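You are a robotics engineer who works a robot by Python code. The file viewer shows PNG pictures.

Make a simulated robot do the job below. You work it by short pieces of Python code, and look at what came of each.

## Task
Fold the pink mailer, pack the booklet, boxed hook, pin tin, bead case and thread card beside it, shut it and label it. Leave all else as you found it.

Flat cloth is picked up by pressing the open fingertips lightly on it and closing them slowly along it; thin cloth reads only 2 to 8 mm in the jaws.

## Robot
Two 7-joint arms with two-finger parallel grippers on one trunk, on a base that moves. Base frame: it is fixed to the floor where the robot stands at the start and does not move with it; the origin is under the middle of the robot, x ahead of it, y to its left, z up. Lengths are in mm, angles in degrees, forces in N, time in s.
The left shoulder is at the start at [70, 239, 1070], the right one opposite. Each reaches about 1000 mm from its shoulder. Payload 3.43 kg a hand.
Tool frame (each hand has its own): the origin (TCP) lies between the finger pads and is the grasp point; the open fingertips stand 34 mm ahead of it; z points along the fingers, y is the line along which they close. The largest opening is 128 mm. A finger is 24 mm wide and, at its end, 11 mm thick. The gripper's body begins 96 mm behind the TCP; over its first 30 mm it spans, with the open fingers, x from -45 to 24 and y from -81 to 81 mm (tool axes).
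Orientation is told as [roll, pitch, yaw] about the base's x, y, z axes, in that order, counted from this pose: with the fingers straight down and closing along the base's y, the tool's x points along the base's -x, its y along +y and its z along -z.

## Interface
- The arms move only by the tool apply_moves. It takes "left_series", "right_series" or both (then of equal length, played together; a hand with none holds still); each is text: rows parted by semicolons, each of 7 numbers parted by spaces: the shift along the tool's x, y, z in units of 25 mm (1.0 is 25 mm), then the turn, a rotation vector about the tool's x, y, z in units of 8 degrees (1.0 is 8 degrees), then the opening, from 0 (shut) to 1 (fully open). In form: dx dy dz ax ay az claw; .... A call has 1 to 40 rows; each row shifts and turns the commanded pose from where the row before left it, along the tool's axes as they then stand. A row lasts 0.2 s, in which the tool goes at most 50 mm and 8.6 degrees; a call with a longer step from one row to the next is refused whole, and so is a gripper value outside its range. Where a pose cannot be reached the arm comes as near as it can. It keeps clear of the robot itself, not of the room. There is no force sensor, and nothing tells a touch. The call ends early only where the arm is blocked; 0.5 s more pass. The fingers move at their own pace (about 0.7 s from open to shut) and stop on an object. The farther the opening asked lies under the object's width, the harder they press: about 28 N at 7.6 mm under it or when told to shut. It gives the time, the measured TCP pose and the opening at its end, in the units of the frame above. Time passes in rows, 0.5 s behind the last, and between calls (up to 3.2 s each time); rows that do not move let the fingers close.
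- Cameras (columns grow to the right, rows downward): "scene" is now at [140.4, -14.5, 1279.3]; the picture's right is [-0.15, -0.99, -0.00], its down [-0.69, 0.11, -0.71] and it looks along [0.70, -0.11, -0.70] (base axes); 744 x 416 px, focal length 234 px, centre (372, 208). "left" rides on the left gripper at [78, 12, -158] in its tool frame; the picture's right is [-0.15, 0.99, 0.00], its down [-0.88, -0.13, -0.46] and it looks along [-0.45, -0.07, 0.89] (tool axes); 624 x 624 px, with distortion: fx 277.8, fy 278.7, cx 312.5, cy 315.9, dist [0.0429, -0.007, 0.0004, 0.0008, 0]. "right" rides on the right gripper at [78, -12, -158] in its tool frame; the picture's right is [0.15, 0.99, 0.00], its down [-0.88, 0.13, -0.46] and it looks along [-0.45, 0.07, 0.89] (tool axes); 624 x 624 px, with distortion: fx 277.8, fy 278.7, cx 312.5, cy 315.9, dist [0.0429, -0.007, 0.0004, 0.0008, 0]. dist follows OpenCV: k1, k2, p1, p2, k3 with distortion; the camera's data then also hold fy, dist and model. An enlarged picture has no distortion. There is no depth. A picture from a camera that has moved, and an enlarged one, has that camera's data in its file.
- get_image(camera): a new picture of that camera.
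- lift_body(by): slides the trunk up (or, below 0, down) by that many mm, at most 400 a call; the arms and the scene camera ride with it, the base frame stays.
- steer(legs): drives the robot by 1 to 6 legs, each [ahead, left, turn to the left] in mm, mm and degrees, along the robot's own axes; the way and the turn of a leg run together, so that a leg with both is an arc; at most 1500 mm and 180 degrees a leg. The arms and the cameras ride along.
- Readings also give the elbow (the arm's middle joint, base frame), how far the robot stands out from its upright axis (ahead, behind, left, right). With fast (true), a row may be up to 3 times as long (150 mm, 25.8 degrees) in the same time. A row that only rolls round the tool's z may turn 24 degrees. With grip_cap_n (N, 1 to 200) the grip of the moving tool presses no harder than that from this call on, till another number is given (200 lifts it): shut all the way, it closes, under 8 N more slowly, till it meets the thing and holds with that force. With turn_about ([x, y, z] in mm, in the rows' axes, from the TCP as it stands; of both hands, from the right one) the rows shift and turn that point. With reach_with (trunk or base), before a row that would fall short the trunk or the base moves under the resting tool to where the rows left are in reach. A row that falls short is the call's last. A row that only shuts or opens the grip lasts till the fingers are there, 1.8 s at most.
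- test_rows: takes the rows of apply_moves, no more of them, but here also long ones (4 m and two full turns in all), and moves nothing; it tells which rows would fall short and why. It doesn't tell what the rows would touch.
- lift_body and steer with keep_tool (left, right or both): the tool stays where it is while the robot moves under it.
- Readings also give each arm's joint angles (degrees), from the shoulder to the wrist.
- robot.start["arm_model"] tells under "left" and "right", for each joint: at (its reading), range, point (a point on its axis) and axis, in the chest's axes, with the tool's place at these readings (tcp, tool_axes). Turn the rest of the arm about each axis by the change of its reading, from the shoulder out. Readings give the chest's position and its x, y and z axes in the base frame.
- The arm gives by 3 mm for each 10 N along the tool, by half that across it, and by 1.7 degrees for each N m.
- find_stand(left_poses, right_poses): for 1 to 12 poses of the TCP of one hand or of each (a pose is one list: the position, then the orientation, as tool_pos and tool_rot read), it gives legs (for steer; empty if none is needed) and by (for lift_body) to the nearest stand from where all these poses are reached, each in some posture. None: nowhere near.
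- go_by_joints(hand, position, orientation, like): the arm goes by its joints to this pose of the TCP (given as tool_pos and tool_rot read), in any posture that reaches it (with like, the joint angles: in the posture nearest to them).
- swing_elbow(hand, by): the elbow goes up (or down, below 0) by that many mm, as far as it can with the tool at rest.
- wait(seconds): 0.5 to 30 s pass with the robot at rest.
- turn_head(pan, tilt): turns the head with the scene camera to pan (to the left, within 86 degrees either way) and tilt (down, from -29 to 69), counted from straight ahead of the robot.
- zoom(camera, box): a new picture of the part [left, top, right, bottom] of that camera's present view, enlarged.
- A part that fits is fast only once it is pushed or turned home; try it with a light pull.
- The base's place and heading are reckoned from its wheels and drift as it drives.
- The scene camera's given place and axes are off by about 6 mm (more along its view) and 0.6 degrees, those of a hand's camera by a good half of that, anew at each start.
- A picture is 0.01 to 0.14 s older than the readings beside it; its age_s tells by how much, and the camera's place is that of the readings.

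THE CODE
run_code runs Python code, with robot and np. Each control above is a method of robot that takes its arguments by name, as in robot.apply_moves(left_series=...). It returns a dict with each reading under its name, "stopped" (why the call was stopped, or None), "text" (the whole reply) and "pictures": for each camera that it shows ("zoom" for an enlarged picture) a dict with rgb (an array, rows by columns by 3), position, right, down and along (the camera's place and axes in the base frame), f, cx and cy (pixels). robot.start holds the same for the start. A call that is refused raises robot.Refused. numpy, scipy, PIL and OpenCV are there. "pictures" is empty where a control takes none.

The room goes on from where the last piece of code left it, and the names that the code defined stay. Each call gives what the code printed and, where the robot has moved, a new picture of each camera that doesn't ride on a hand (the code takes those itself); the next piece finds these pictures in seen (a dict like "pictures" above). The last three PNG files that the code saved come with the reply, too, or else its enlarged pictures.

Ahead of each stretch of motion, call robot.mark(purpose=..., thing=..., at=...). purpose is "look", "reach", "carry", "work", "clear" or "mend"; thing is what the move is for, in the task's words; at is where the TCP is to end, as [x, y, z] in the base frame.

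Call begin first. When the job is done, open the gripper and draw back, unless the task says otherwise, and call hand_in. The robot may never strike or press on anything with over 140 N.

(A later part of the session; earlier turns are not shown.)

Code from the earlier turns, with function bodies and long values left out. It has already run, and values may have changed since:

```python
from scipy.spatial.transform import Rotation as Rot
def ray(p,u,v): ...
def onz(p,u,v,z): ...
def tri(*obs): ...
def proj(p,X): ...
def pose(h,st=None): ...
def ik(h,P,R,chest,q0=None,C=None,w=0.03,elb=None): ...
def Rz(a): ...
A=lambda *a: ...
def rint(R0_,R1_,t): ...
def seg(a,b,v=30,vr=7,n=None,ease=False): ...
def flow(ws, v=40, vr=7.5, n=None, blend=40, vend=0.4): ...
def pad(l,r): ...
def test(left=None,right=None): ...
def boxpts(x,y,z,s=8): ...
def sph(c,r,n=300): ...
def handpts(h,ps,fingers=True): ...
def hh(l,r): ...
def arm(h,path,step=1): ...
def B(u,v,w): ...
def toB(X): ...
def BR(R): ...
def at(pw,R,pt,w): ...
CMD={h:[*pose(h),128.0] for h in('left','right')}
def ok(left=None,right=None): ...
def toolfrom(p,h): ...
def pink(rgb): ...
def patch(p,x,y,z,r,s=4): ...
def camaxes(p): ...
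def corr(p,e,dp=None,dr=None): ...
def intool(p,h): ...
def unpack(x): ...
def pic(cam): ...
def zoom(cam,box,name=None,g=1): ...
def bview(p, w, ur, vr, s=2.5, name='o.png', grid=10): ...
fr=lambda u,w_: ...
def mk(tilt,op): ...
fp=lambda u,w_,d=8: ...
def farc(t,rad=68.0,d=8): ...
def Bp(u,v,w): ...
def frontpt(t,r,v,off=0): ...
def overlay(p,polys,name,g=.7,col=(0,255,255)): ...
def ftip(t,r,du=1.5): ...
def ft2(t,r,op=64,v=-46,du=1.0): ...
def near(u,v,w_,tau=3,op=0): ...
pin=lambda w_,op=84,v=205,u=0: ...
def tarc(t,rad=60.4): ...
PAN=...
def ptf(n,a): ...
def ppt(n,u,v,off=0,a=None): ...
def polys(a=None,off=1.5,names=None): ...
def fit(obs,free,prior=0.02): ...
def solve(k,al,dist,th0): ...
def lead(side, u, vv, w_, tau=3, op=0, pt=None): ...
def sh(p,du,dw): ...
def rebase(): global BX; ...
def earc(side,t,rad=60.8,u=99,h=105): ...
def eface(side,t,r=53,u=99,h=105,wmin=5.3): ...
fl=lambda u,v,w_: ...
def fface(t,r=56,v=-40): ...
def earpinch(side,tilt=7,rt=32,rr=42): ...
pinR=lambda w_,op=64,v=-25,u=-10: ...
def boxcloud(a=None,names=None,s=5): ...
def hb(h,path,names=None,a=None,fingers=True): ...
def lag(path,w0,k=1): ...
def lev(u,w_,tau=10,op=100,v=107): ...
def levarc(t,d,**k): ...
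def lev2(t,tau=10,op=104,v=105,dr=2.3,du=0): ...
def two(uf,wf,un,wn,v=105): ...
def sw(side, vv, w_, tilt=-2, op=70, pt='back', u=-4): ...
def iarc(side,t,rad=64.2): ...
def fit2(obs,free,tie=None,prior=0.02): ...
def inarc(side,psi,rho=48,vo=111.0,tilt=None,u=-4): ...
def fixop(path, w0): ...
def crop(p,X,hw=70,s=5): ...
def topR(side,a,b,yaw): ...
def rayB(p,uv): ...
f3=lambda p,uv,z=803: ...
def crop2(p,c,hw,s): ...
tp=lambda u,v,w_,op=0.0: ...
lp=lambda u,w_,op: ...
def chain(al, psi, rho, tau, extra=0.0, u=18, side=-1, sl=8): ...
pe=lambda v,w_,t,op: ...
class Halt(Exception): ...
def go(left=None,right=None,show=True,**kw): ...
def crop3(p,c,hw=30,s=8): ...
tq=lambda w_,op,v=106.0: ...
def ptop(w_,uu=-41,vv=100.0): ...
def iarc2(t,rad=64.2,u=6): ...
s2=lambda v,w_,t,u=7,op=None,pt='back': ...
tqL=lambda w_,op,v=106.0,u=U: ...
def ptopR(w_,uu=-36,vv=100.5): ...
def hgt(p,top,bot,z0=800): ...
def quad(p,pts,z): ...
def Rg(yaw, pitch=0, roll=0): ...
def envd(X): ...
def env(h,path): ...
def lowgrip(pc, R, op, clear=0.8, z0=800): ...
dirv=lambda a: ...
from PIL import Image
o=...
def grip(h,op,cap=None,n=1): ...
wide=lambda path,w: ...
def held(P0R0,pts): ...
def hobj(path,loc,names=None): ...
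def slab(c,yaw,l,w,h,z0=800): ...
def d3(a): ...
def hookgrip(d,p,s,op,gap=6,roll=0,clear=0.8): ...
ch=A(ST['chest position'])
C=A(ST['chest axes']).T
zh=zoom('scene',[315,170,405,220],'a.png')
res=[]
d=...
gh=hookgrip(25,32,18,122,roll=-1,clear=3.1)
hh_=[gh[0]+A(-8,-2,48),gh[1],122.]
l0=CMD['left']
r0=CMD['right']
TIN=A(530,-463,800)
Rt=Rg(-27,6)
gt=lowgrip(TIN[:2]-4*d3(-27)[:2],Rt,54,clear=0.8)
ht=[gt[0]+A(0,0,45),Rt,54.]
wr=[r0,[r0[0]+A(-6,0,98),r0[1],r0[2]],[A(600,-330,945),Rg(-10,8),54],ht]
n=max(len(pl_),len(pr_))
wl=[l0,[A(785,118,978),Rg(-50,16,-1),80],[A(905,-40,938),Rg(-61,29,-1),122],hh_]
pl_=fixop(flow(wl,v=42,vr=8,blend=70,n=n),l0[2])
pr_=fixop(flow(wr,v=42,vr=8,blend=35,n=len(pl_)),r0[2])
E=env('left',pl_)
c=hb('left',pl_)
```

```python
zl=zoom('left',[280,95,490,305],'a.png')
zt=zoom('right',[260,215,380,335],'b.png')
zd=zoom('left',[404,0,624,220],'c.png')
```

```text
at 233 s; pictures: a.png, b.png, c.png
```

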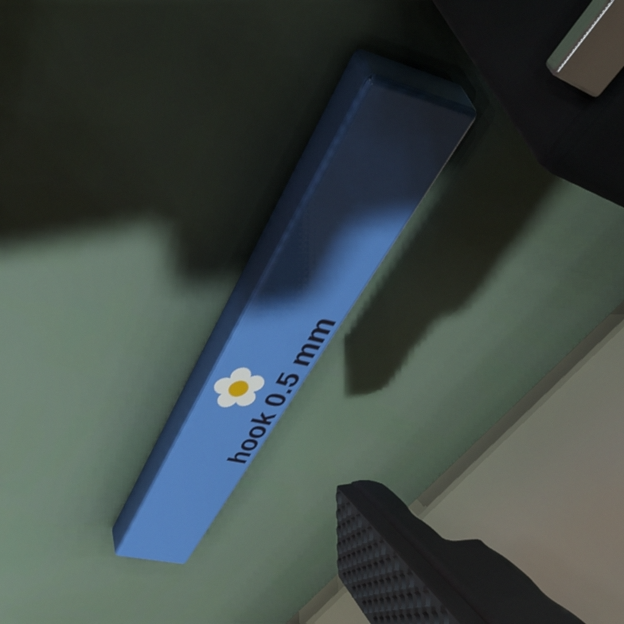

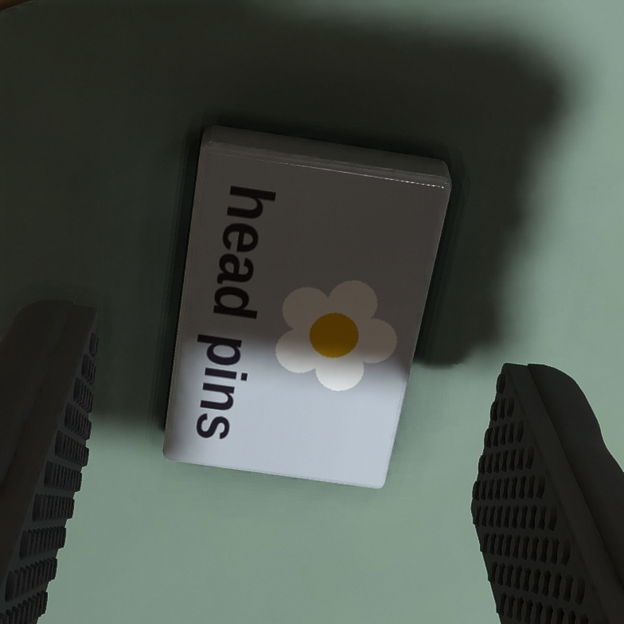

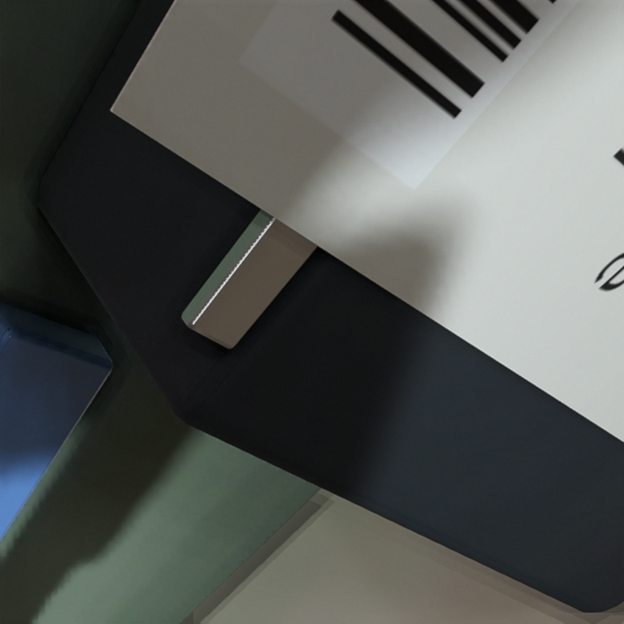

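```python
Qh=quad(zl,[(371,76),(477,115),(185,563),(115,554)],810)
Qt=quad(zt,[(200,148),(452,183),(385,490),(162,459)],809)
print('label corner',tri((zd,110,110),(zh,301,295)))
print('bar end',tri((zd,193,324),(zh,324,256)))
print('disp foot',onz(zd,38,192,800),'top corner',tri((zd,180,412),(zh,346,256)),'back top',tri((zd,590,612),(zh,329,104)))
for nm,uv in(('nearL',(133,309)),('nearR',(301,295)),('farR',(289,136)),('farL',(134,148))): print(nm,onz(zh,*uv,875))
```

```text
[[1009.7, -15.0], [1034.9, -14.4], [1040.5, -163.0], [1015.1, -163.9]] c [1025.   -89.1  810. ] sides [ 25.2 148.8  25.4 149. ] dirs 1.7 -87.9
[[496.5, -466.4], [514.5, -431.0], [565.2, -457.2], [546.6, -492.5]] c [ 530.7 -461.8  809. ] sides [39.7 57.1 39.9 56.5] dirs 62.7 -27.4
label corner (array([975.2,  25.1, 868.8]), [1.3, 1.3])
bar end (array([998.9,  12.2, 870. ]), [1.3, 1.3])
disp foot [1006.4    2.6  800. ] top corner (array([1014.7,    0.1,  856.4]), [3.4, 3.4]) back top (array([1099.3,   -0.6,  878.5]), [0.4, 0.4])
nearL [972.3 101.8 875. ]
nearR [968.3  26.6 875. ]
farR [1081.7   21.1  875. ]
farL [1085.6   96.8  875. ]
at 233 s; pictures: none, as the robot has not moved
```

```python
HK=A(1024.5,-88.5,800);TIN=A(530.7,-461.8,800)
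gh=hookgrip(25,32,18,121,roll=-1,clear=3.1);gh[2]=CMD['left'][2];gh[0]=gh[0]+A(0.5,1,0)
Rt=Rg(-27.3,6);gt=lowgrip(TIN[:2]-4*d3(-27.3)[:2],Rt,CMD['right'][2],clear=0.9);gt[0]=gt[0]+A(1,0.7,0)
a=seg(CMD['left'],gh,n=4,ease=True);b=seg(CMD['right'],gt,n=4,ease=True)
E=env('left',a);print(E)
if min(E['disp'],E['label'])>=14 and ok(a,b):
    go(a,b)
    zl=zoom('left',[200,95,490,385],'a.png');zt=zoom('right',[240,215,400,375],'b.png')
    P,R=pose('left');print('far tip',P+R@A(11,60.5,34),'near',P+R@A(11,-69,34))
```

```text
{'rwall': 550, 'bwall': 38, 'table': 0, 'board': 999, 'disp': 22, 'label': 33}
test: every row is in reach
t 234.6 stopped None
  left [987.3, -95.1, 838.0] [0.9, -32.1, -62.9] w 120.9 elb [651.3, 203.9, 1110.5] q [66, -9, -72, 31, 74, -51, -30]
  right [525.0, -456.9, 836.6] [0.1, -5.9, -27.1] w 56.3 elb [274.2, -601.4, 1270.5] q [25, 93, -65, 127, -122, 55, -107]
  chest [197.3, 60.8, 1270.9] out [871.0, 299.0, 305.0, 745.0] base [195.2, 63.8, -0.3]
   left meas-cmd [ 0.2 -0.2  1.1] [-0.1  0.   0. ]
   right meas-cmd [0.  0.7 0.7] [0.1 0.  0.2]
far tip [1045.4  -74.6  804.2] near [ 930.6 -134.6  802.4]
at 235 s; pictures: scene, a.png, b.png
```

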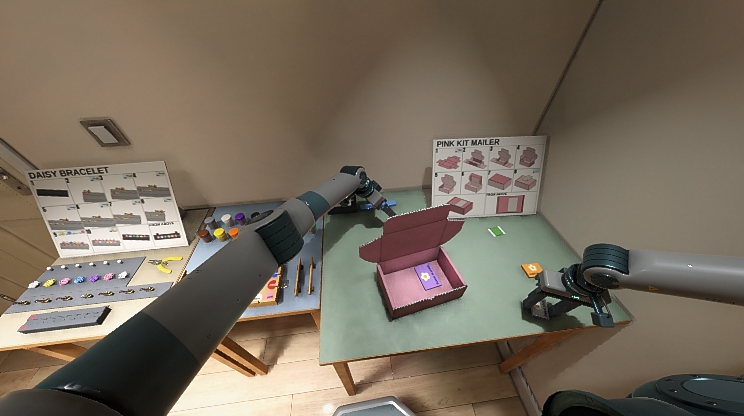

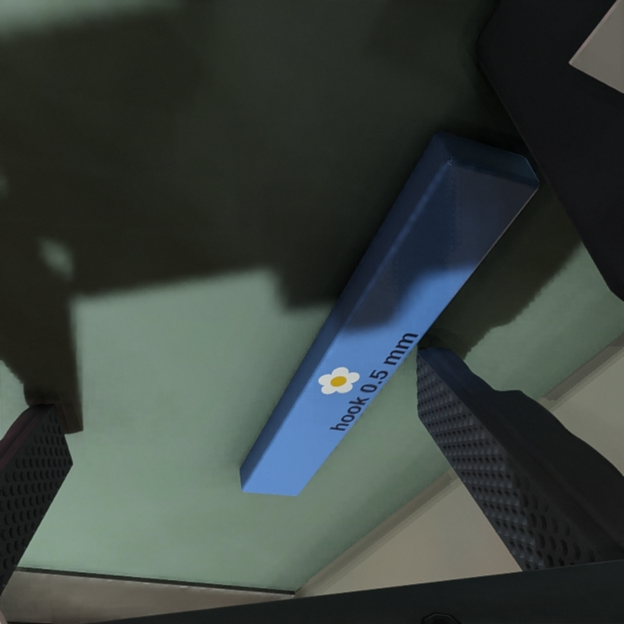

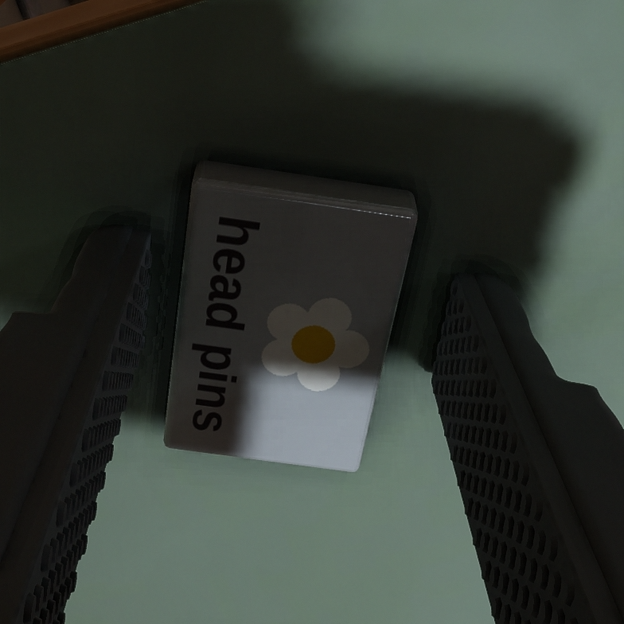

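```python
P,R,_=CMD['left']
a=[[P+A(0,0,-z),R,w] for z,w in((1.6,112),(1.8,94),(2.0,74),(2.2,54),(2.4,34),(2.4,0),(2.4,0),(2.4,0))]
P,R,w0=CMD['right']
b=[[P+A(0,0,-0.6),R,w] for w in(w0,w0,w0,w0,46,0,0,0)]
go(a,b,grip_cap_n=18)
zl=zoom('left',[170,60,490,380],'a.png');zt=zoom('right',[240,215,400,375],'b.png')
```

```text
t 239.6 stopped None
  left [985.4, -95.2, 835.3] [0.7, -32.2, -62.9] w 25.4 elb [647.0, 201.6, 1114.2] q [66, -10, -72, 30, 75, -51, -31]
  right [525.9, -457.6, 835.6] [-0.2, -5.9, -27.0] w 38.9 elb [278.8, -603.4, 1266.6] q [25, 92, -65, 126, -122, 55, -107]
  chest [196.6, 62.0, 1270.3] out [836.0, 299.0, 305.0, 745.0] base [195.2, 63.8, -0.3]
   left meas-cmd [-1.7 -0.3  0.8] [-0.3  0.1 -0.1]
   right meas-cmd [0.9 0.  0.3] [-0.1  0.2  0.3]
at 240 s; pictures: scene, a.png, b.png
```

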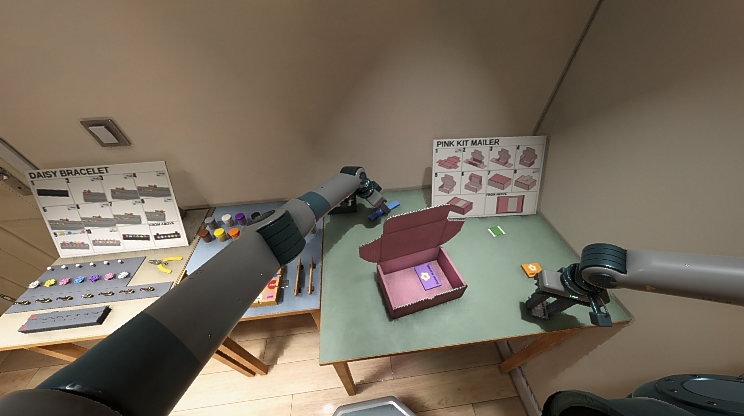

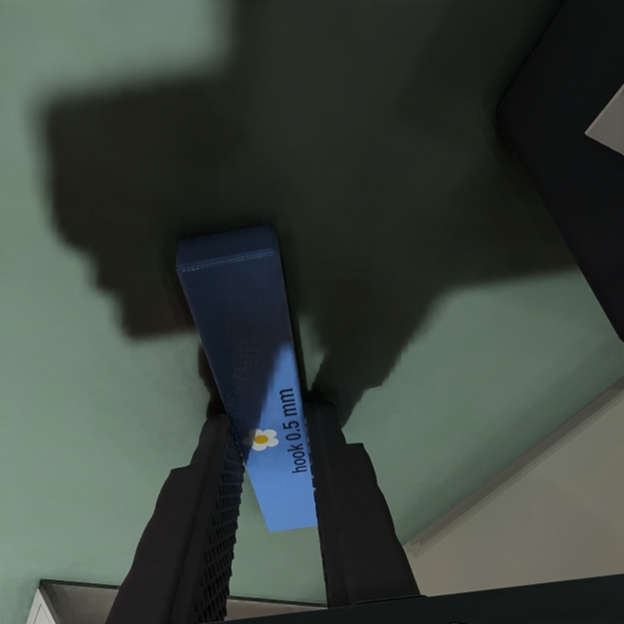

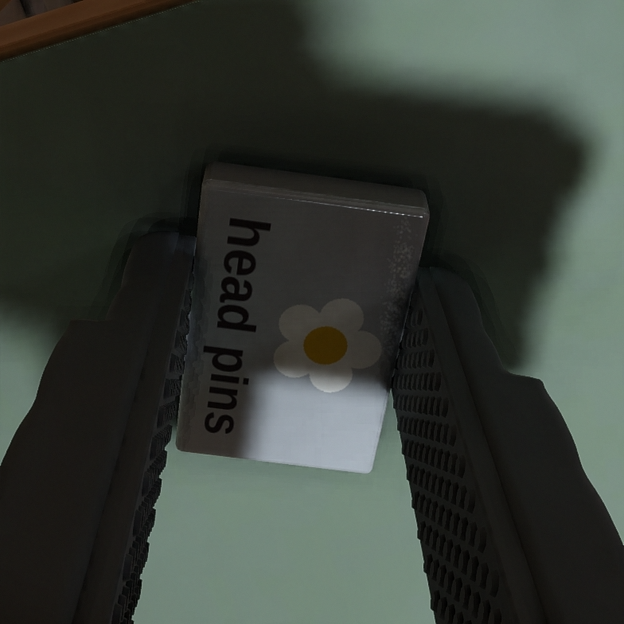

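```python
Qh=quad(zl,[(177,268),(279,251),(323,526),(268,531)],811)
hc=Qh.mean(0);e_=(Qh[0]+Qh[1])-(Qh[2]+Qh[3]);ha=np.degrees(np.arctan2(e_[1],e_[0]));print(hc,ha)
Pg,Rg_=pose('left')
loch=held((Pg,Rg_),slab(hc,ha,149,25,11));lc=held((Pg,Rg_),[A(hc[0],hc[1],800)])[0];print('centre in tool',lc)
def hookpose(u,v,w,dr=0):
    R=Rz(97.6-ha)@Rg_
    ax=BR@A(0,1,0) if not callable(BR) else d3(97.6)
    R=Rot.from_rotvec(ax*np.radians(dr)).as_matrix()@R
    return [B(u,v,w)-R@lc,R,0.0]
ph=hookpose(-34,2,3.6,dr=2)
print(ph[0],toB(ph[0]))
names=[k for k in PAN];print(names)
for op in(25,33): print(op,{k:hb('left',[[ph[0],ph[1],op]],[k])[0] for k in('front','lid','iL','sL','dL','tuck','back')})
zb_=zoom('scene',[370,230,480,320],'b.png')
```

```text
[[945.4, -47.7], [968.2, -36.0], [1039.3, -168.6], [1014.7, -178.3]] c [ 991.9 -107.6  811. ] sides [ 25.6 150.4  26.5 147.8] dirs 24.3 -61.9
[ 991.9 -107.6  811. ] 118.09292895447821
centre in tool [ 6.9 -0.3 37.3]
[ 616.9 -132.3  838.9] [-32.6  16.   38.9]
['base', 'front', 'back', 'lid', 'tuck', 'efL', 'ebL', 'dL', 'oL', 'sL', 'iL', 'efR', 'ebR', 'dR', 'oR', 'sR', 'iR']
25 {'front': np.float64(6.0), 'lid': np.float64(20.0), 'iL': np.float64(36.0), 'sL': np.float64(36.0), 'dL': np.float64(21.0), 'tuck': np.float64(25.0), 'back': np.float64(42.0)}
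33 {'front': np.float64(2.0), 'lid': np.float64(20.0), 'iL': np.float64(36.0), 'sL': np.float64(36.0), 'dL': np.float64(21.0), 'tuck': np.float64(25.0), 'back': np.float64(42.0)}
at 240 s; pictures: b.png
```

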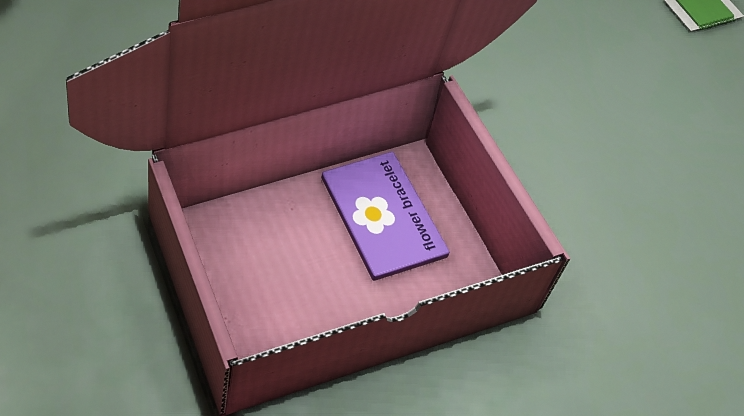

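```python
Q=quad(zb_,[(322,171),(392,152),(449,253),(374,276)],809.5)
print([toB(q).round(1).tolist() for q in Q])
for nm,uv,z in(('front top L',(230,364),871),('front top R',(562,258),871),('floor back L',(182,209),803),('floor back R',(426,139),803),('floor L',(233,358),803),('floor R',(499,273),803)):
    print(nm,toB(onz(zb_,*uv,z)).round(1))
overlay(zb_,polys(),'b.png')
```

```text
[[714.3, -149.2], [720.7, -202.6], [640.8, -214.0], [633.8, -160.2]] c [ 677.4 -181.5  809.5] sides [53.8 80.6 54.3 81.2] dirs -82.8 -172.1
[[61.7, -13.7, 9.5], [60.9, -67.4, 9.5], [-19.7, -68.2, 9.5], [-19.6, -13.9, 9.5]]
front top L [-67.4 108.   71. ]
front top R [ -67.2 -103.7   71. ]
floor back L [66.4 88.4  3. ]
floor back R [ 66.8 -98.7   3. ]
floor L [-39.8  91.4   3. ]
floor R [-39.4 -95.4   3. ]
at 240 s; pictures: b.png
```

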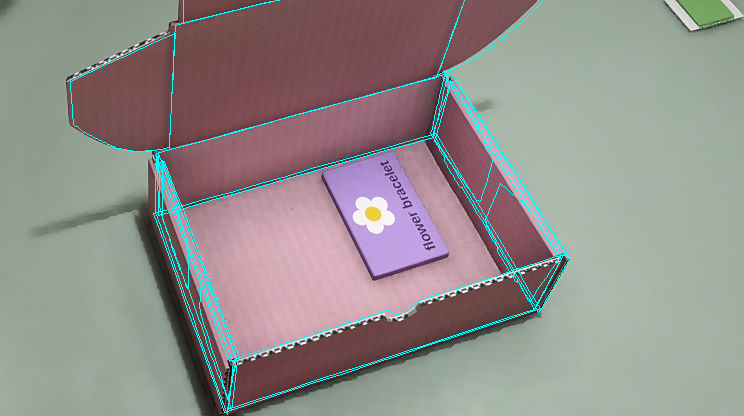

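```python
ph=hookpose(-35.5,4,4.6,dr=5)
for op in(25,32): print(op,{k:hb('left',[[ph[0],ph[1],op]],[k])[0] for k in('front','lid','iL','dL','tuck','base')})
l0=CMD['left'];Rm=rint(l0[1],ph[1],0.25)
wl=[l0,[l0[0]+A(-14,2,42),l0[1],0],[A(850,55,922),l0[1],0],[A(715,150,940),Rm,0],[A(600,95,945),rint(l0[1],ph[1],0.7),0],[ph[0]+A(-2,12,100),ph[1],0],[ph[0]+A(1,0,20),ph[1],0]]
pl_=flow(wl,v=47,vr=8,blend=55)
c1,c2=hb('left',wide(pl_,25)),hobj(pl_,loch);E=env('left',wide(pl_,25));print(len(pl_),c1,c2,E,hh(wide(pl_,25),None).min())
robot.mark(purpose='carry',thing='boxed hook',at=[float(x) for x in ph[0]])
ok(left=pl_+[ph]);arm('left',pl_+[ph],4)
```

```text
25 {'front': np.float64(7.0), 'lid': np.float64(13.0), 'iL': np.float64(32.0), 'dL': np.float64(16.0), 'tuck': np.float64(19.0), 'base': np.float64(3.0)}
32 {'front': np.float64(3.0), 'lid': np.float64(13.0), 'iL': np.float64(32.0), 'dL': np.float64(16.0), 'tuck': np.float64(19.0), 'base': np.float64(3.0)}
20 [150. 139. 117.  96.  77.  67.  70.  83.  78.  80.  84.  77.  74.  68.  41.  22.  16.  11.  10.   8.] [229. 213. 190. 168. 150. 135. 118.  96.  71.  40.  26.  39.  45.  35.  34.  33.  29.  15.  21.  21.] {'rwall': 543, 'bwall': 57, 'table': 16, 'board': 999, 'disp': 45, 'label': 44} 229.0
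test: every row is in reach
   0 [981. -94. 852.] [67, -8, -72, 34, 74, -52, -27] 0.0 [ 652.  211. 1114.]
   4 [883.  16. 910.] [63, 19, -72, 86, 63, -64, -1] 0.0 [ 638.  408. 1091.]
   8 [746. 127. 936.] [58, 40, -71, 118, 64, -67, 6] 0.0 [ 567.  552. 1098.]
   12 [608.  76. 944.] [56, 36, -74, 135, 61, -73, 16] 0.0 [ 569.  530. 1074.]
   16 [614. -97. 937.] [58, 12, -78, 117, 58, -75, 17] 0.0 [ 629.  357. 1053.]
   20 [ 617. -130.  840.] [52, 9, -84, 105, 52, -66, 10] 0.0 [ 601.  333. 1008.]
at 240 s; pictures: scene
```

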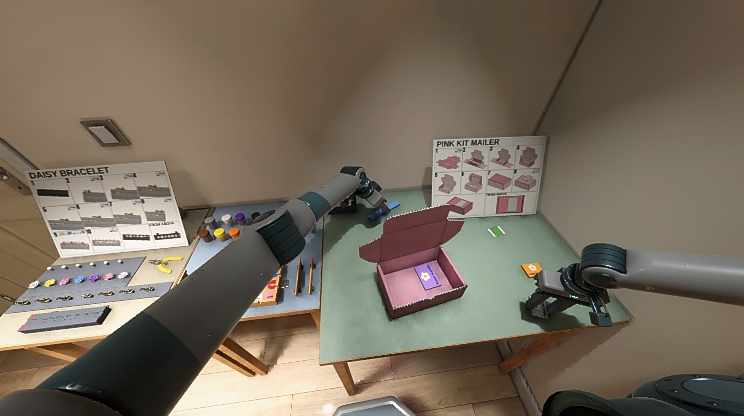

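```python
go(left=pl_)
pl=pic('left'); Image.fromarray(pl['rgb']).save('l.png')
zl=zoom('left',[150,100,480,430],'a.png')
zb_=zoom('scene',[370,230,480,320],'b.png')
```

```text
t 244.8 stopped None
  left [616.3, -130.0, 859.2] [-5.5, -32.3, -80.0] w 25.3 elb [625.5, 338.1, 1040.5] q [57, 9, -88, 108, 54, -64, 15]
  right [526.0, -457.5, 835.5] [-0.2, -5.8, -27.1] w 38.9 elb [281.2, -603.2, 1265.8] q [25, 92, -65, 126, -122, 55, -107]
  chest [196.5, 62.3, 1270.7] out [514.0, 299.0, 333.0, 745.0] base [195.2, 63.8, -0.3]
   left meas-cmd [-1.6  0.2 -0.6] [-0.2  0.2  0.1]
   right meas-cmd [1.  0.1 0.2] [-0.1  0.3  0.2]
at 245 s; pictures: scene, l.png, a.png, b.png
```

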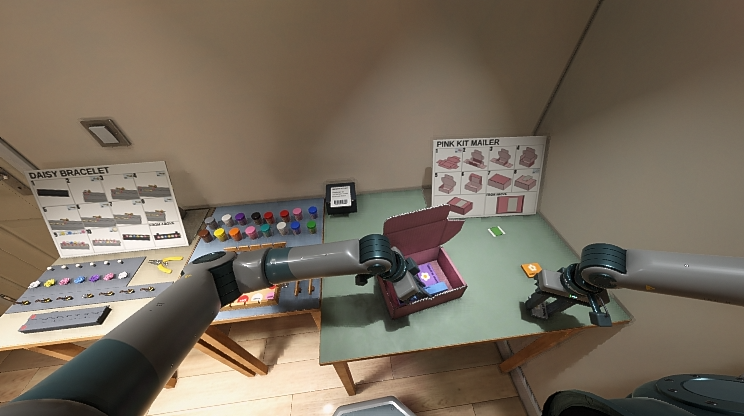

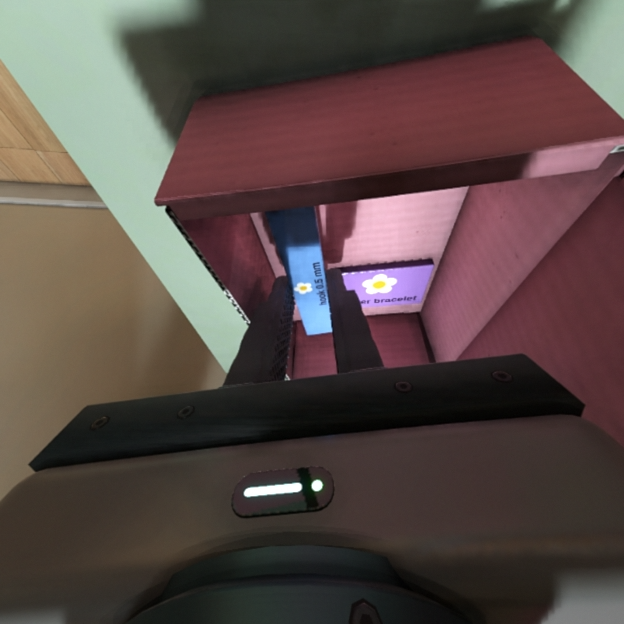

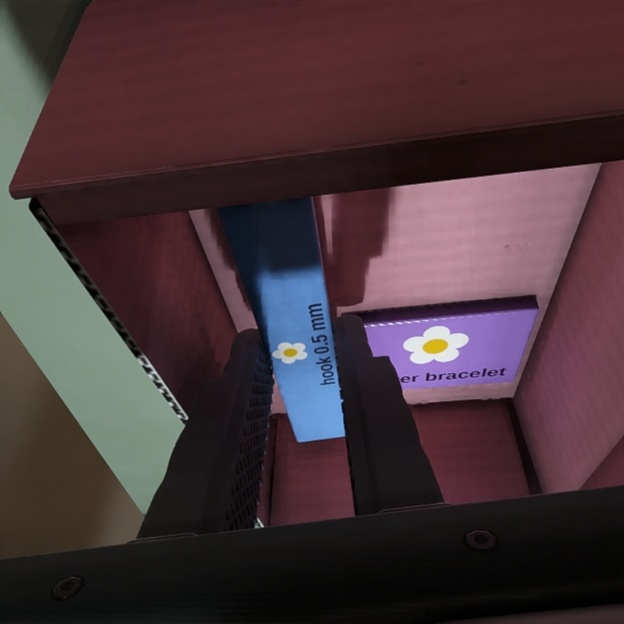

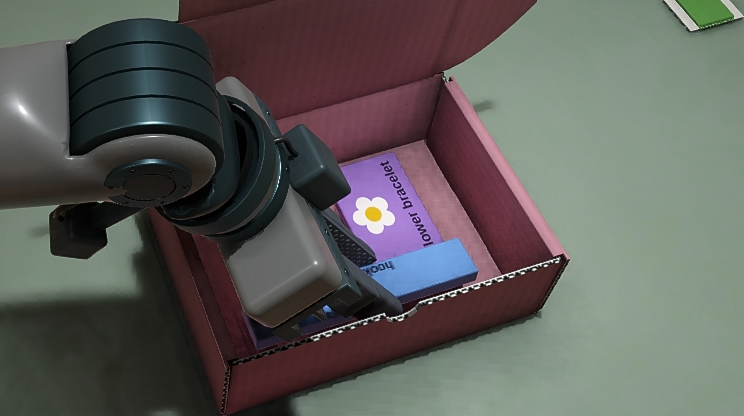

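```python
print(toB(onz(zb_,458,238,834.5)).round(1),toB(onz(zb_,477,272,836.5)).round(1))
P,R=pose('left')
from PIL import ImageDraw
im=Image.fromarray(zb_['rgb']).copy();dr=ImageDraw.Draw(im)
def boxlines(x,y,z):
    c=[(a,b,c_) for a in x for b in y for c_ in z];return [(c[i],c[j]) for i in range(8) for j in range(i) if sum(u!=v for u,v in zip(c[i],c[j]))==1]
for bx,col in((((-45,24),(-81,81),(-126,-96)),'yellow'),(((-45,32),(-75,75),(-160,-126)),'cyan')):
    for a,b in boxlines(*bx): dr.line([tuple(proj(zb_,P+R@A(a))),tuple(proj(zb_,P+R@A(b)))],fill=col)
im.save('b.png')
o,d=ray(zb_,345,178);o=(o-P)@R;d=d@R
for y in(-25,0,25): print(y,(o+d*(y-o[1])/d[1]).round())
```

```text
[-22.  -67.7  34.5] [-46.9 -66.7  36.5]
Traceback (most recent call last):
  File "code202", line 8, in <module>
    for a,b in boxlines(*bx): dr.line([tuple(proj(zb_,P+R@A(a))),tuple(proj(zb_,P+R@A(b)))],fill=col)
                              ~~~~~~~^^^^^^^^^^^^^^^^^^^^^^^^^^^^^^^^^^^^^^^^^^^^^^^^^^^^^^^^^^^^^^^^
ValueError: incorrect coordinate type
at 245 s; pictures: none, as the robot has not moved
```

```python
pj=lambda p,X: tuple(float(v) for v in np.ravel(proj(p,X))[:2])
for bx,col in((((-45,24),(-81,81),(-126,-96)),'yellow'),(((-45,32),(-75,75),(-160,-126)),'cyan')):
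    for a,b in boxlines(*bx): dr.line([pj(zb_,P+R@A(a)),pj(zb_,P+R@A(b))],fill=col)
im.save('b.png')
for uv in((345,178),(310,128),(338,200),(290,150)):
  o,d=ray(zb_,*uv);o=(o-P)@R;d=d@R
  print(uv,[(o+d*(y-o[1])/d[1]).round().tolist() for y in(-25,0,25)])
```

```text
(345, 178) [[-52.0, -25.0, -135.0], [-44.0, 0.0, -92.0], [-36.0, 25.0, -50.0]]
(310, 128) [[-59.0, -25.0, -188.0], [-51.0, 0.0, -150.0], [-44.0, 25.0, -112.0]]
(338, 200) [[-41.0, -25.0, -121.0], [-32.0, 0.0, -77.0], [-22.0, 25.0, -33.0]]
(290, 150) [[-44.0, -25.0, -182.0], [-35.0, 0.0, -144.0], [-26.0, 25.0, -105.0]]
at 245 s; pictures: b.png
```

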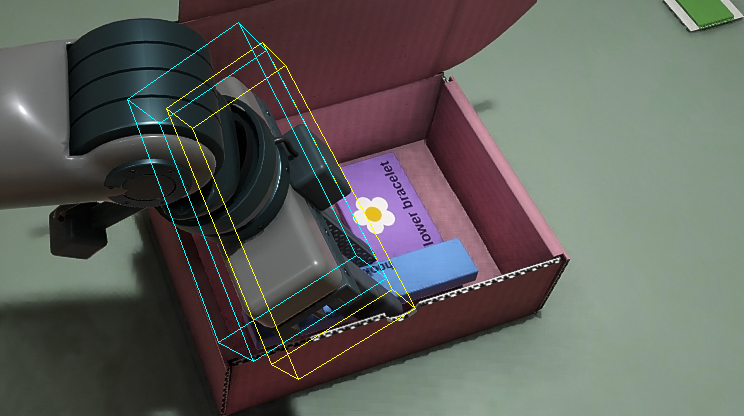

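```python
ph2=[ph[0]+A(1.0,0,0.2),ph[1],0.]
go(left=seg(CMD['left'],ph2,v=15,ease=True),show=False)
robot.mark(purpose='clear',thing='boxed hook',at=[float(x) for x in ph2[0]+A(0,0,100)])
grip('left',31)
zl=zoom('left',[150,100,480,430],'a.png')
zb_=zoom('scene',[370,230,480,320],'b.png')
```

```text
t 246.3 stopped None
  left [617.3, -129.1, 839.8] [-5.6, -32.3, -80.0] w 31.0 elb [616.3, 336.6, 1027.2] q [55, 9, -88, 105, 53, -62, 14]
  right [525.9, -457.6, 835.5] [-0.2, -5.8, -27.1] w 38.9 elb [281.2, -603.2, 1265.8] q [25, 92, -65, 126, -122, 55, -107]
  chest [196.4, 62.3, 1270.7] out [511.0, 299.0, 330.0, 745.0] base [195.2, 63.8, -0.3]
   left meas-cmd [-0.6  1.1 -0.2] [-0.2  0.3  0. ]
   right meas-cmd [0.9 0.  0.2] [-0.1  0.3  0.2]
at 246 s; pictures: scene, a.png, b.png
```

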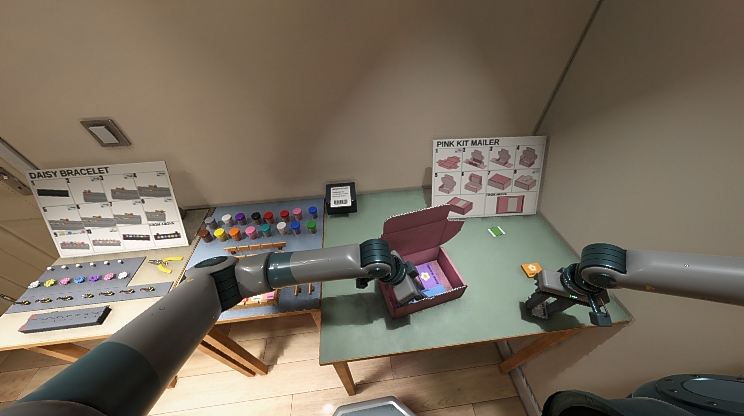

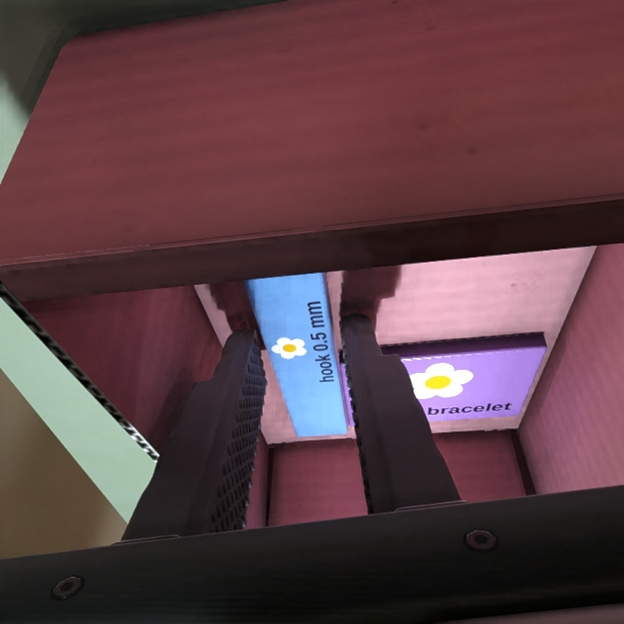

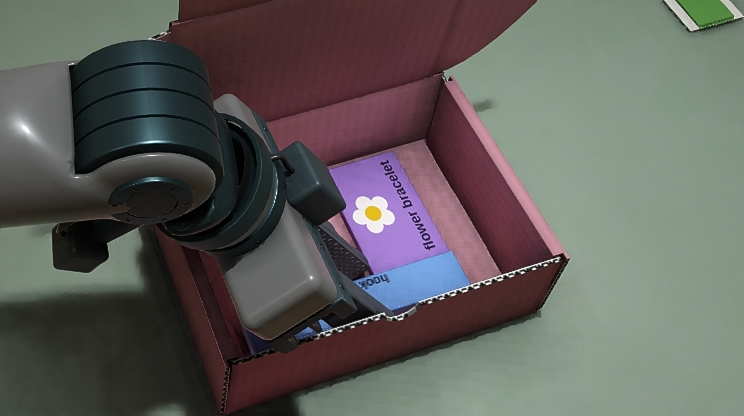

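```python
Qt=quad(zt,[(203,180),(430,207),(373,474),(176,451)],809)
tc=Qt.mean(0);Pt,Rt_=pose('right');loct=held((Pt,Rt_),slab(tc,-27.2,57,39.5,9));ltc=held((Pt,Rt_),[A(tc[0],tc[1],800)])[0]
Rt2=Rz(7.6+27.2)@Rt_;pt_=[B(18,-41,10.2)-Rt2@ltc,Rt2,0.]
print(toB(pt_[0]),{k:hb('right',[[pt_[0],pt_[1],48]],[k])[0] for k in('front','lid','iR','dR','tuck')})
l0=CMD['left'];r0=CMD['right']
wl=[l0,[l0[0]+A(1,6,40),l0[1],31],[l0[0]+A(1,25,100),l0[1],31],[A(595,40,965),Rg(-82,20),31],[A(625,175,1000),Rg(-82,6),31]]
wr=[r0,[r0[0]+A(0,0,35),r0[1],0],[A(580,-360,938),Rg(-14,6),0],[pt_[0]+A(-12,-6,92),Rt2,0],[pt_[0]+A(-2,0,18),Rt2,0]]
pl_=flow(wl,v=42,vr=8,blend=35);pr_=flow(wr,v=42,vr=8,blend=35)
pr_=[r0]*2+pr_
a,b=pad(pl_,pr_)
c1,c2,c3,c4=hb('left',a),hb('right',wide(b,39)),hobj(b,loct),hh(a,wide(b,39));print(len(a),c1,c2,c3,c4,sep='\n')
ok(a,b);arm('right',b,3)
```

```text
[[498.0, -464.1], [515.2, -428.7], [567.2, -454.6], [549.4, -490.1]] c [ 532.4 -459.4  809. ] sides [39.3 58.1 39.8 57.6] dirs 63.7 -26.6
[ 11.4 -42.4  45.7] {'front': np.float64(64.0), 'lid': np.float64(26.0), 'iR': np.float64(19.0), 'dR': np.float64(26.0), 'tuck': np.float64(23.0)}
14
[  5.   9.  10.  13.  20.  49.  70.  76.  87. 111. 136. 149. 149. 149.]
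[139. 139. 146. 152. 131.  99.  69.  39.  30.  31.  29.  26.  27.  23.]
[187. 187. 187. 175. 142. 109.  77.  45.  30.  30.  34.  37.  30.  26.]
[239. 234. 241. 253. 260. 270. 275. 272. 267. 262. 256. 256. 259. 260.]
test: every row is in reach
   0 [ 525. -458.  835.] [25, 92, -65, 126, -122, 55, -108] 0.0 [ 277. -606. 1265.]
   3 [ 531. -447.  878.] [27, 95, -62, 130, -117, 59, -110] 0.0 [ 271. -606. 1282.]
   6 [ 583. -353.  935.] [40, 81, -56, 136, -111, 82, -113] 0.0 [ 333. -596. 1212.]
   9 [ 633. -242.  938.] [50, 61, -60, 134, -113, 96, -115] 0.0 [ 449. -537. 1133.]
   12 [ 664. -186.  880.] [49, 51, -66, 127, -121, 94, -120] 0.0 [ 490. -490. 1087.]
   13 [ 666. -184.  864.] [48, 50, -67, 125, -123, 93, -120] 0.0 [ 488. -487. 1080.]
at 246 s; pictures: scene
```

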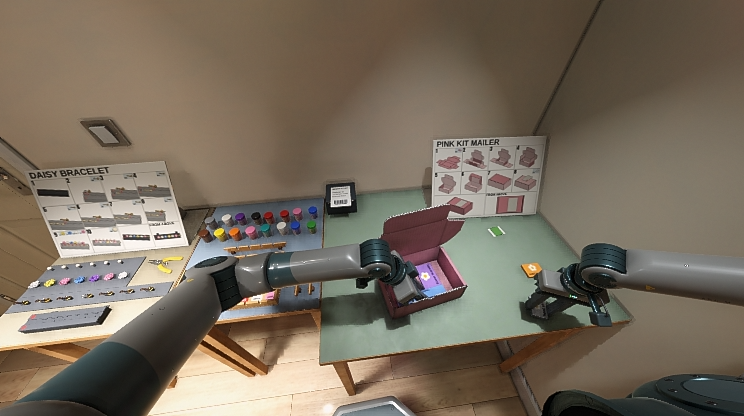

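```python
wr[-1]=[pt_[0]+A(-2,0,25),Rt2,0]
pr_=flow(wr+[pt_],v=42,vr=8,blend=35,vend=0.25)
pl_=flow(wl,v=42,vr=8,blend=35,n=len(pr_))
c1,c2,c3,c4=hb('left',pl_),hb('right',wide(pr_,39)),hobj(pr_,loct),hh(pl_,wide(pr_,39));print(len(pr_),c1,c2,c3,c4,[round(p[0][2]) for p in pr_],sep='\n')
robot.mark(purpose='carry',thing='pin tin',at=[float(x) for x in pt_[0]])
if c4.min()>80 and c2[:-1].min()>=10 and ok(pl_,pr_):
    go(pl_,pr_)
    zt=zoom('right',[180,150,540,450],'a.png');zb_=zoom('scene',[370,230,480,320],'b.png')
```

```text
13
[  5.   9.  10.  12.  16.  35.  62.  71.  77.  91. 114. 137. 149.]
[143. 153. 139. 109.  78.  47.  30.  34.  30.  27.  28.  19.   9.]
[187. 182. 152. 118.  86.  54.  31.  30.  32.  38.  30.  19.   9.]
[243. 242. 220. 206. 209. 206. 201. 196. 190. 199. 226. 251. 261.]
[846, 870, 893, 914, 932, 938, 938, 938, 937, 920, 883, 856, 846]
test: every row is in reach
t 250.1 stopped None
  left [624.5, 176.3, 999.7] [-0.3, -6.0, -81.8] w 31.0 elb [620.7, 537.3, 1199.2] q [78, 37, -82, 134, 82, -91, 13]
  right [670.7, -181.9, 845.9] [-0.1, -5.9, 7.6] w 38.9 elb [481.2, -481.3, 1060.4] q [44, 49, -64, 124, -125, 93, -122]
  chest [197.4, 64.5, 1270.9] out [515.0, 299.0, 546.0, 625.0] base [195.2, 63.8, -0.3]
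   left meas-cmd [-0.5  1.3 -0.3] [-0.   0.3  0.2]
   right meas-cmd [2.5 2.5 0.2] [ 0.1 -0.1 -0.1]
at 250 s; pictures: scene, a.png, b.png
```

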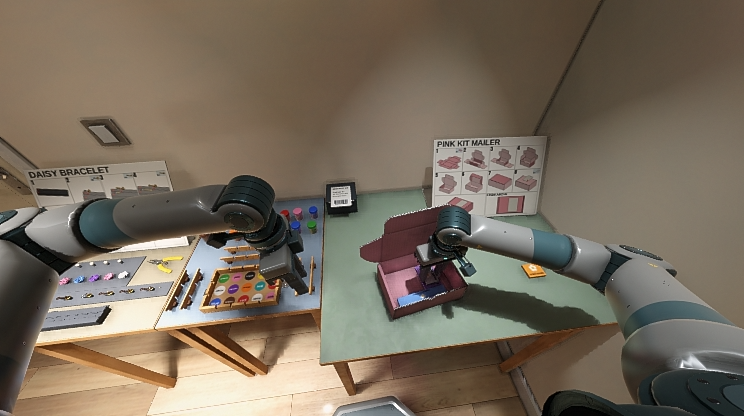

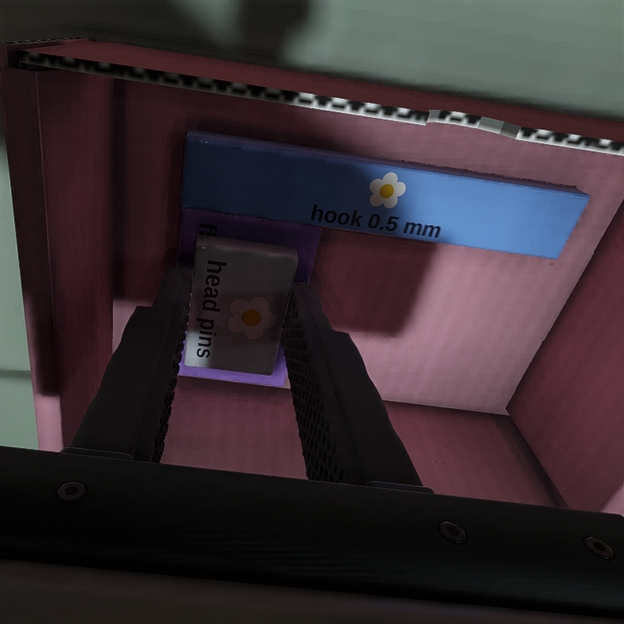

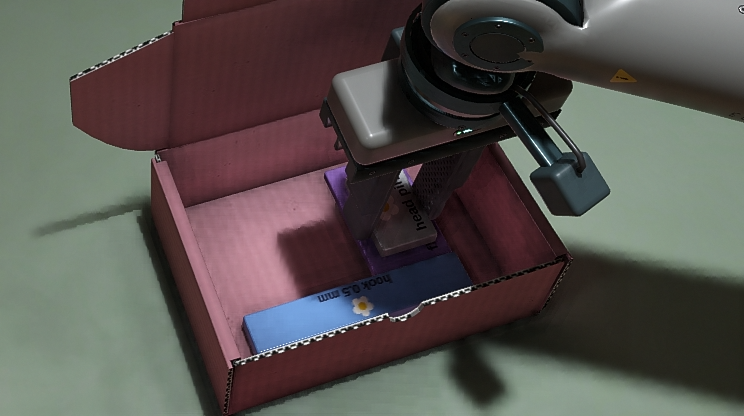

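```python
robot.mark(purpose='clear',thing='pin tin',at=[float(x) for x in pt_[0]+A(0,0,90)])
grip('right',47)
CS=A(640.2,-524.2,800);Rc=Rg(-2.1,6)
gc=lowgrip(CS[:2]-3*d3(-2)[:2],Rc,70,clear=0.9);hc_=[gc[0]+A(0,0,35),Rc,70.]
r0=CMD['right']
wr=[r0,[r0[0]+A(-6,0,88),r0[1],47],[A(645,-350,935),Rg(3,6),70],[hc_[0]+A(0,15,20),Rc,70],hc_]
pr_=fixop(flow(wr,v=45,vr=8,blend=35),47);pr_[-1][2]=70.
c2=hb('right',pr_);print(len(pr_),c2,[round(p[2]) for p in pr_]);arm('right',pr_+[gc],3)
ok(right=pr_+[gc])
```

```text
t 250.7 stopped None
  left [624.5, 176.3, 999.7] [-0.2, -6.0, -81.7] w 31.0 elb [620.7, 537.3, 1199.2] q [78, 37, -82, 134, 82, -91, 13]
  right [670.6, -182.1, 845.9] [-0.1, -5.9, 7.6] w 46.8 elb [482.0, -484.1, 1064.8] q [44, 49, -64, 124, -125, 93, -122]
  chest [197.5, 64.5, 1270.8] out [515.0, 299.0, 546.0, 625.0] base [195.2, 63.8, -0.3]
   left meas-cmd [-0.5  1.3 -0.3] [-0.   0.2  0.3]
   right meas-cmd [2.4 2.3 0.2] [ 0.1 -0.1 -0.1]
12 [ 19.  25.  25.  28.  27.  34.  64.  87. 104. 134. 159. 168.] [47, 47, 47, 54, 60, 66, 69, 69, 69, 69, 69, 70]
   0 [ 667. -184.  863.] [45, 50, -63, 125, -123, 94, -122] 0.0 [ 483. -483. 1071.]
   3 [ 657. -233.  934.] [49, 58, -58, 130, -113, 97, -122] 0.0 [ 463. -523. 1121.]
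   6 [ 644. -360.  931.] [45, 76, -56, 125, -109, 83, -136] 0.0 [ 366. -583. 1191.]
   9 [ 635. -484.  898.] [40, 86, -60, 112, -104, 68, -151] 0.0 [ 311. -600. 1237.]
   12 [ 634. -524.  836.] [35, 84, -63, 103, -105, 59, -156] 0.0 [ 315. -597. 1220.]
test: every row is in reach
at 251 s; pictures: scene
```

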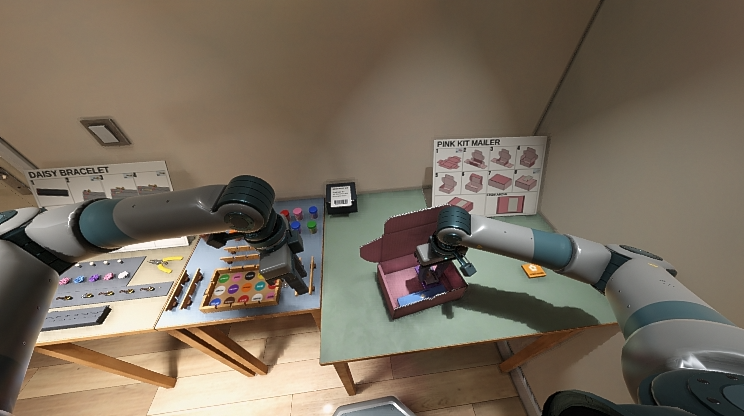

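```python
for p in pr_[7:]: p[2]=70.
robot.mark(purpose='reach',thing='bead case',at=[float(x) for x in gc[0]])
go(right=pr_)
zt=zoom('right',[240,215,400,375],'a.png');zb_=zoom('scene',[370,230,480,320],'b.png')
```

```text
t 253.7 stopped None
  left [624.3, 176.1, 999.2] [-0.2, -6.0, -81.7] w 31.0 elb [615.5, 538.8, 1199.4] q [78, 38, -82, 134, 82, -91, 13]
  right [637.8, -526.6, 870.9] [-0.1, -5.8, -2.0] w 69.4 elb [308.0, -598.9, 1235.5] q [34, 86, -57, 106, -102, 63, -157]
  chest [197.0, 63.1, 1271.6] out [506.0, 299.0, 545.0, 735.0] base [195.2, 63.8, -0.3]
   left meas-cmd [-0.7  1.1 -0.8] [-0.   0.2  0.3]
   right meas-cmd [ 4.1 -2.6  0. ] [-0.1  0.2  0.1]
at 254 s; pictures: scene, a.png, b.png
```

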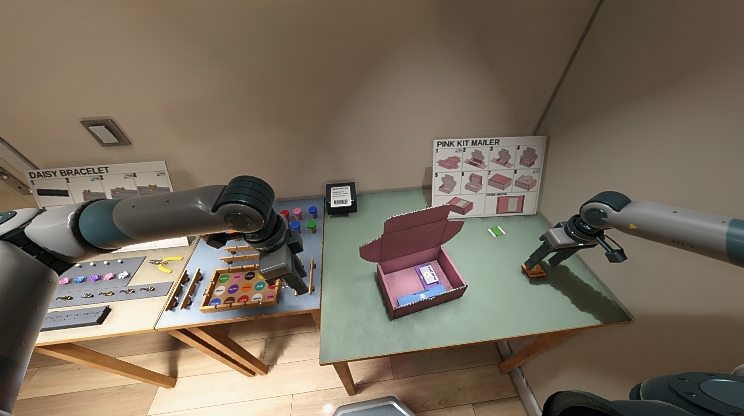

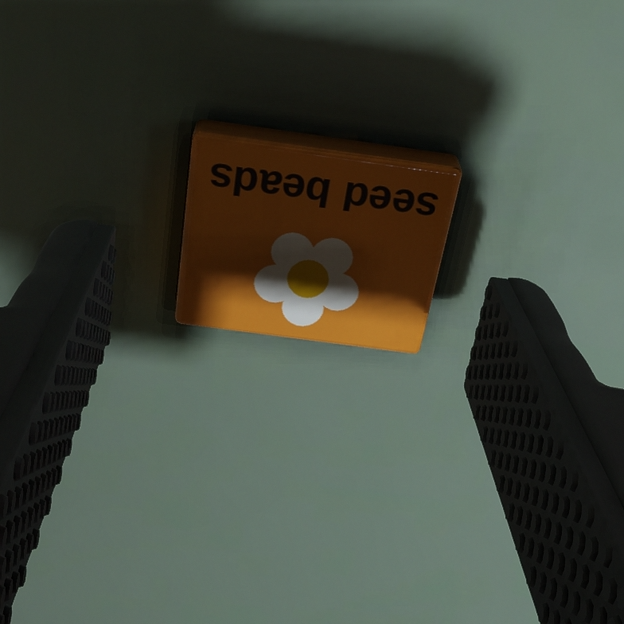

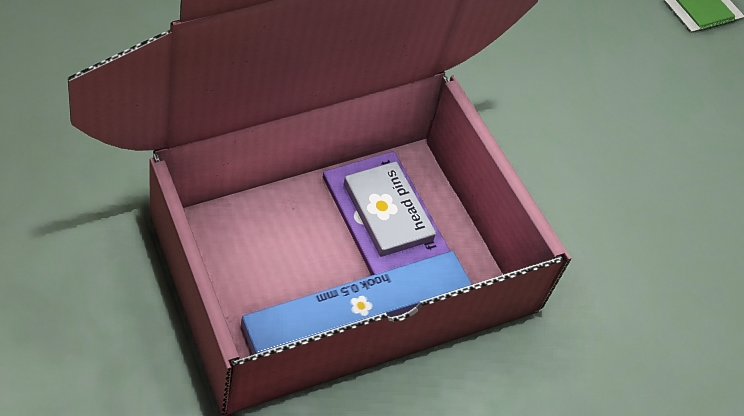

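```python
Qb=quad(zt,[(192,133),(463,169),(419,354),(175,322)],809)
CS=Qb.mean(0);Rc=Rg(-2.1,6)
gc=lowgrip(CS[:2]-2*d3(-2)[:2],Rc,70,clear=0.9);gc[0]=gc[0]-A(3,-2,0.2)
pth=seg(CMD['right'],gc,n=3,ease=True)
if np.linalg.norm(CS[:2]-A(640,-524))<6 and ok(right=pth):
    go(right=pth+[[gc[0],gc[1],70.],[gc[0],gc[1],0.]],grip_cap_n=18)
    zt=zoom('right',[240,215,400,375],'a.png')
```

```text
[[617.1, -548.4], [618.7, -492.9], [663.0, -494.4], [660.9, -549.8]] c [ 639.9 -521.4  809. ] sides [55.6 44.3 55.4 43.9] dirs 88.1 -1.9
test: every row is in reach
t 255.6 stopped None
  left [624.4, 176.0, 999.2] [-0.2, -6.0, -81.7] w 31.0 elb [615.5, 538.8, 1199.4] q [78, 38, -82, 134, 82, -91, 13]
  right [633.4, -519.4, 837.0] [-0.1, -5.6, -2.1] w 55.2 elb [312.3, -597.9, 1222.4] q [32, 84, -59, 105, -105, 60, -155]
  chest [197.1, 63.0, 1271.5] out [506.0, 299.0, 545.0, 734.0] base [195.2, 63.8, -0.3]
   left meas-cmd [-0.6  1.  -0.8] [-0.   0.2  0.3]
   right meas-cmd [ 2.1 -0.2  1.3] [-0.1  0.4 -0. ]
at 256 s; pictures: scene, a.png
```

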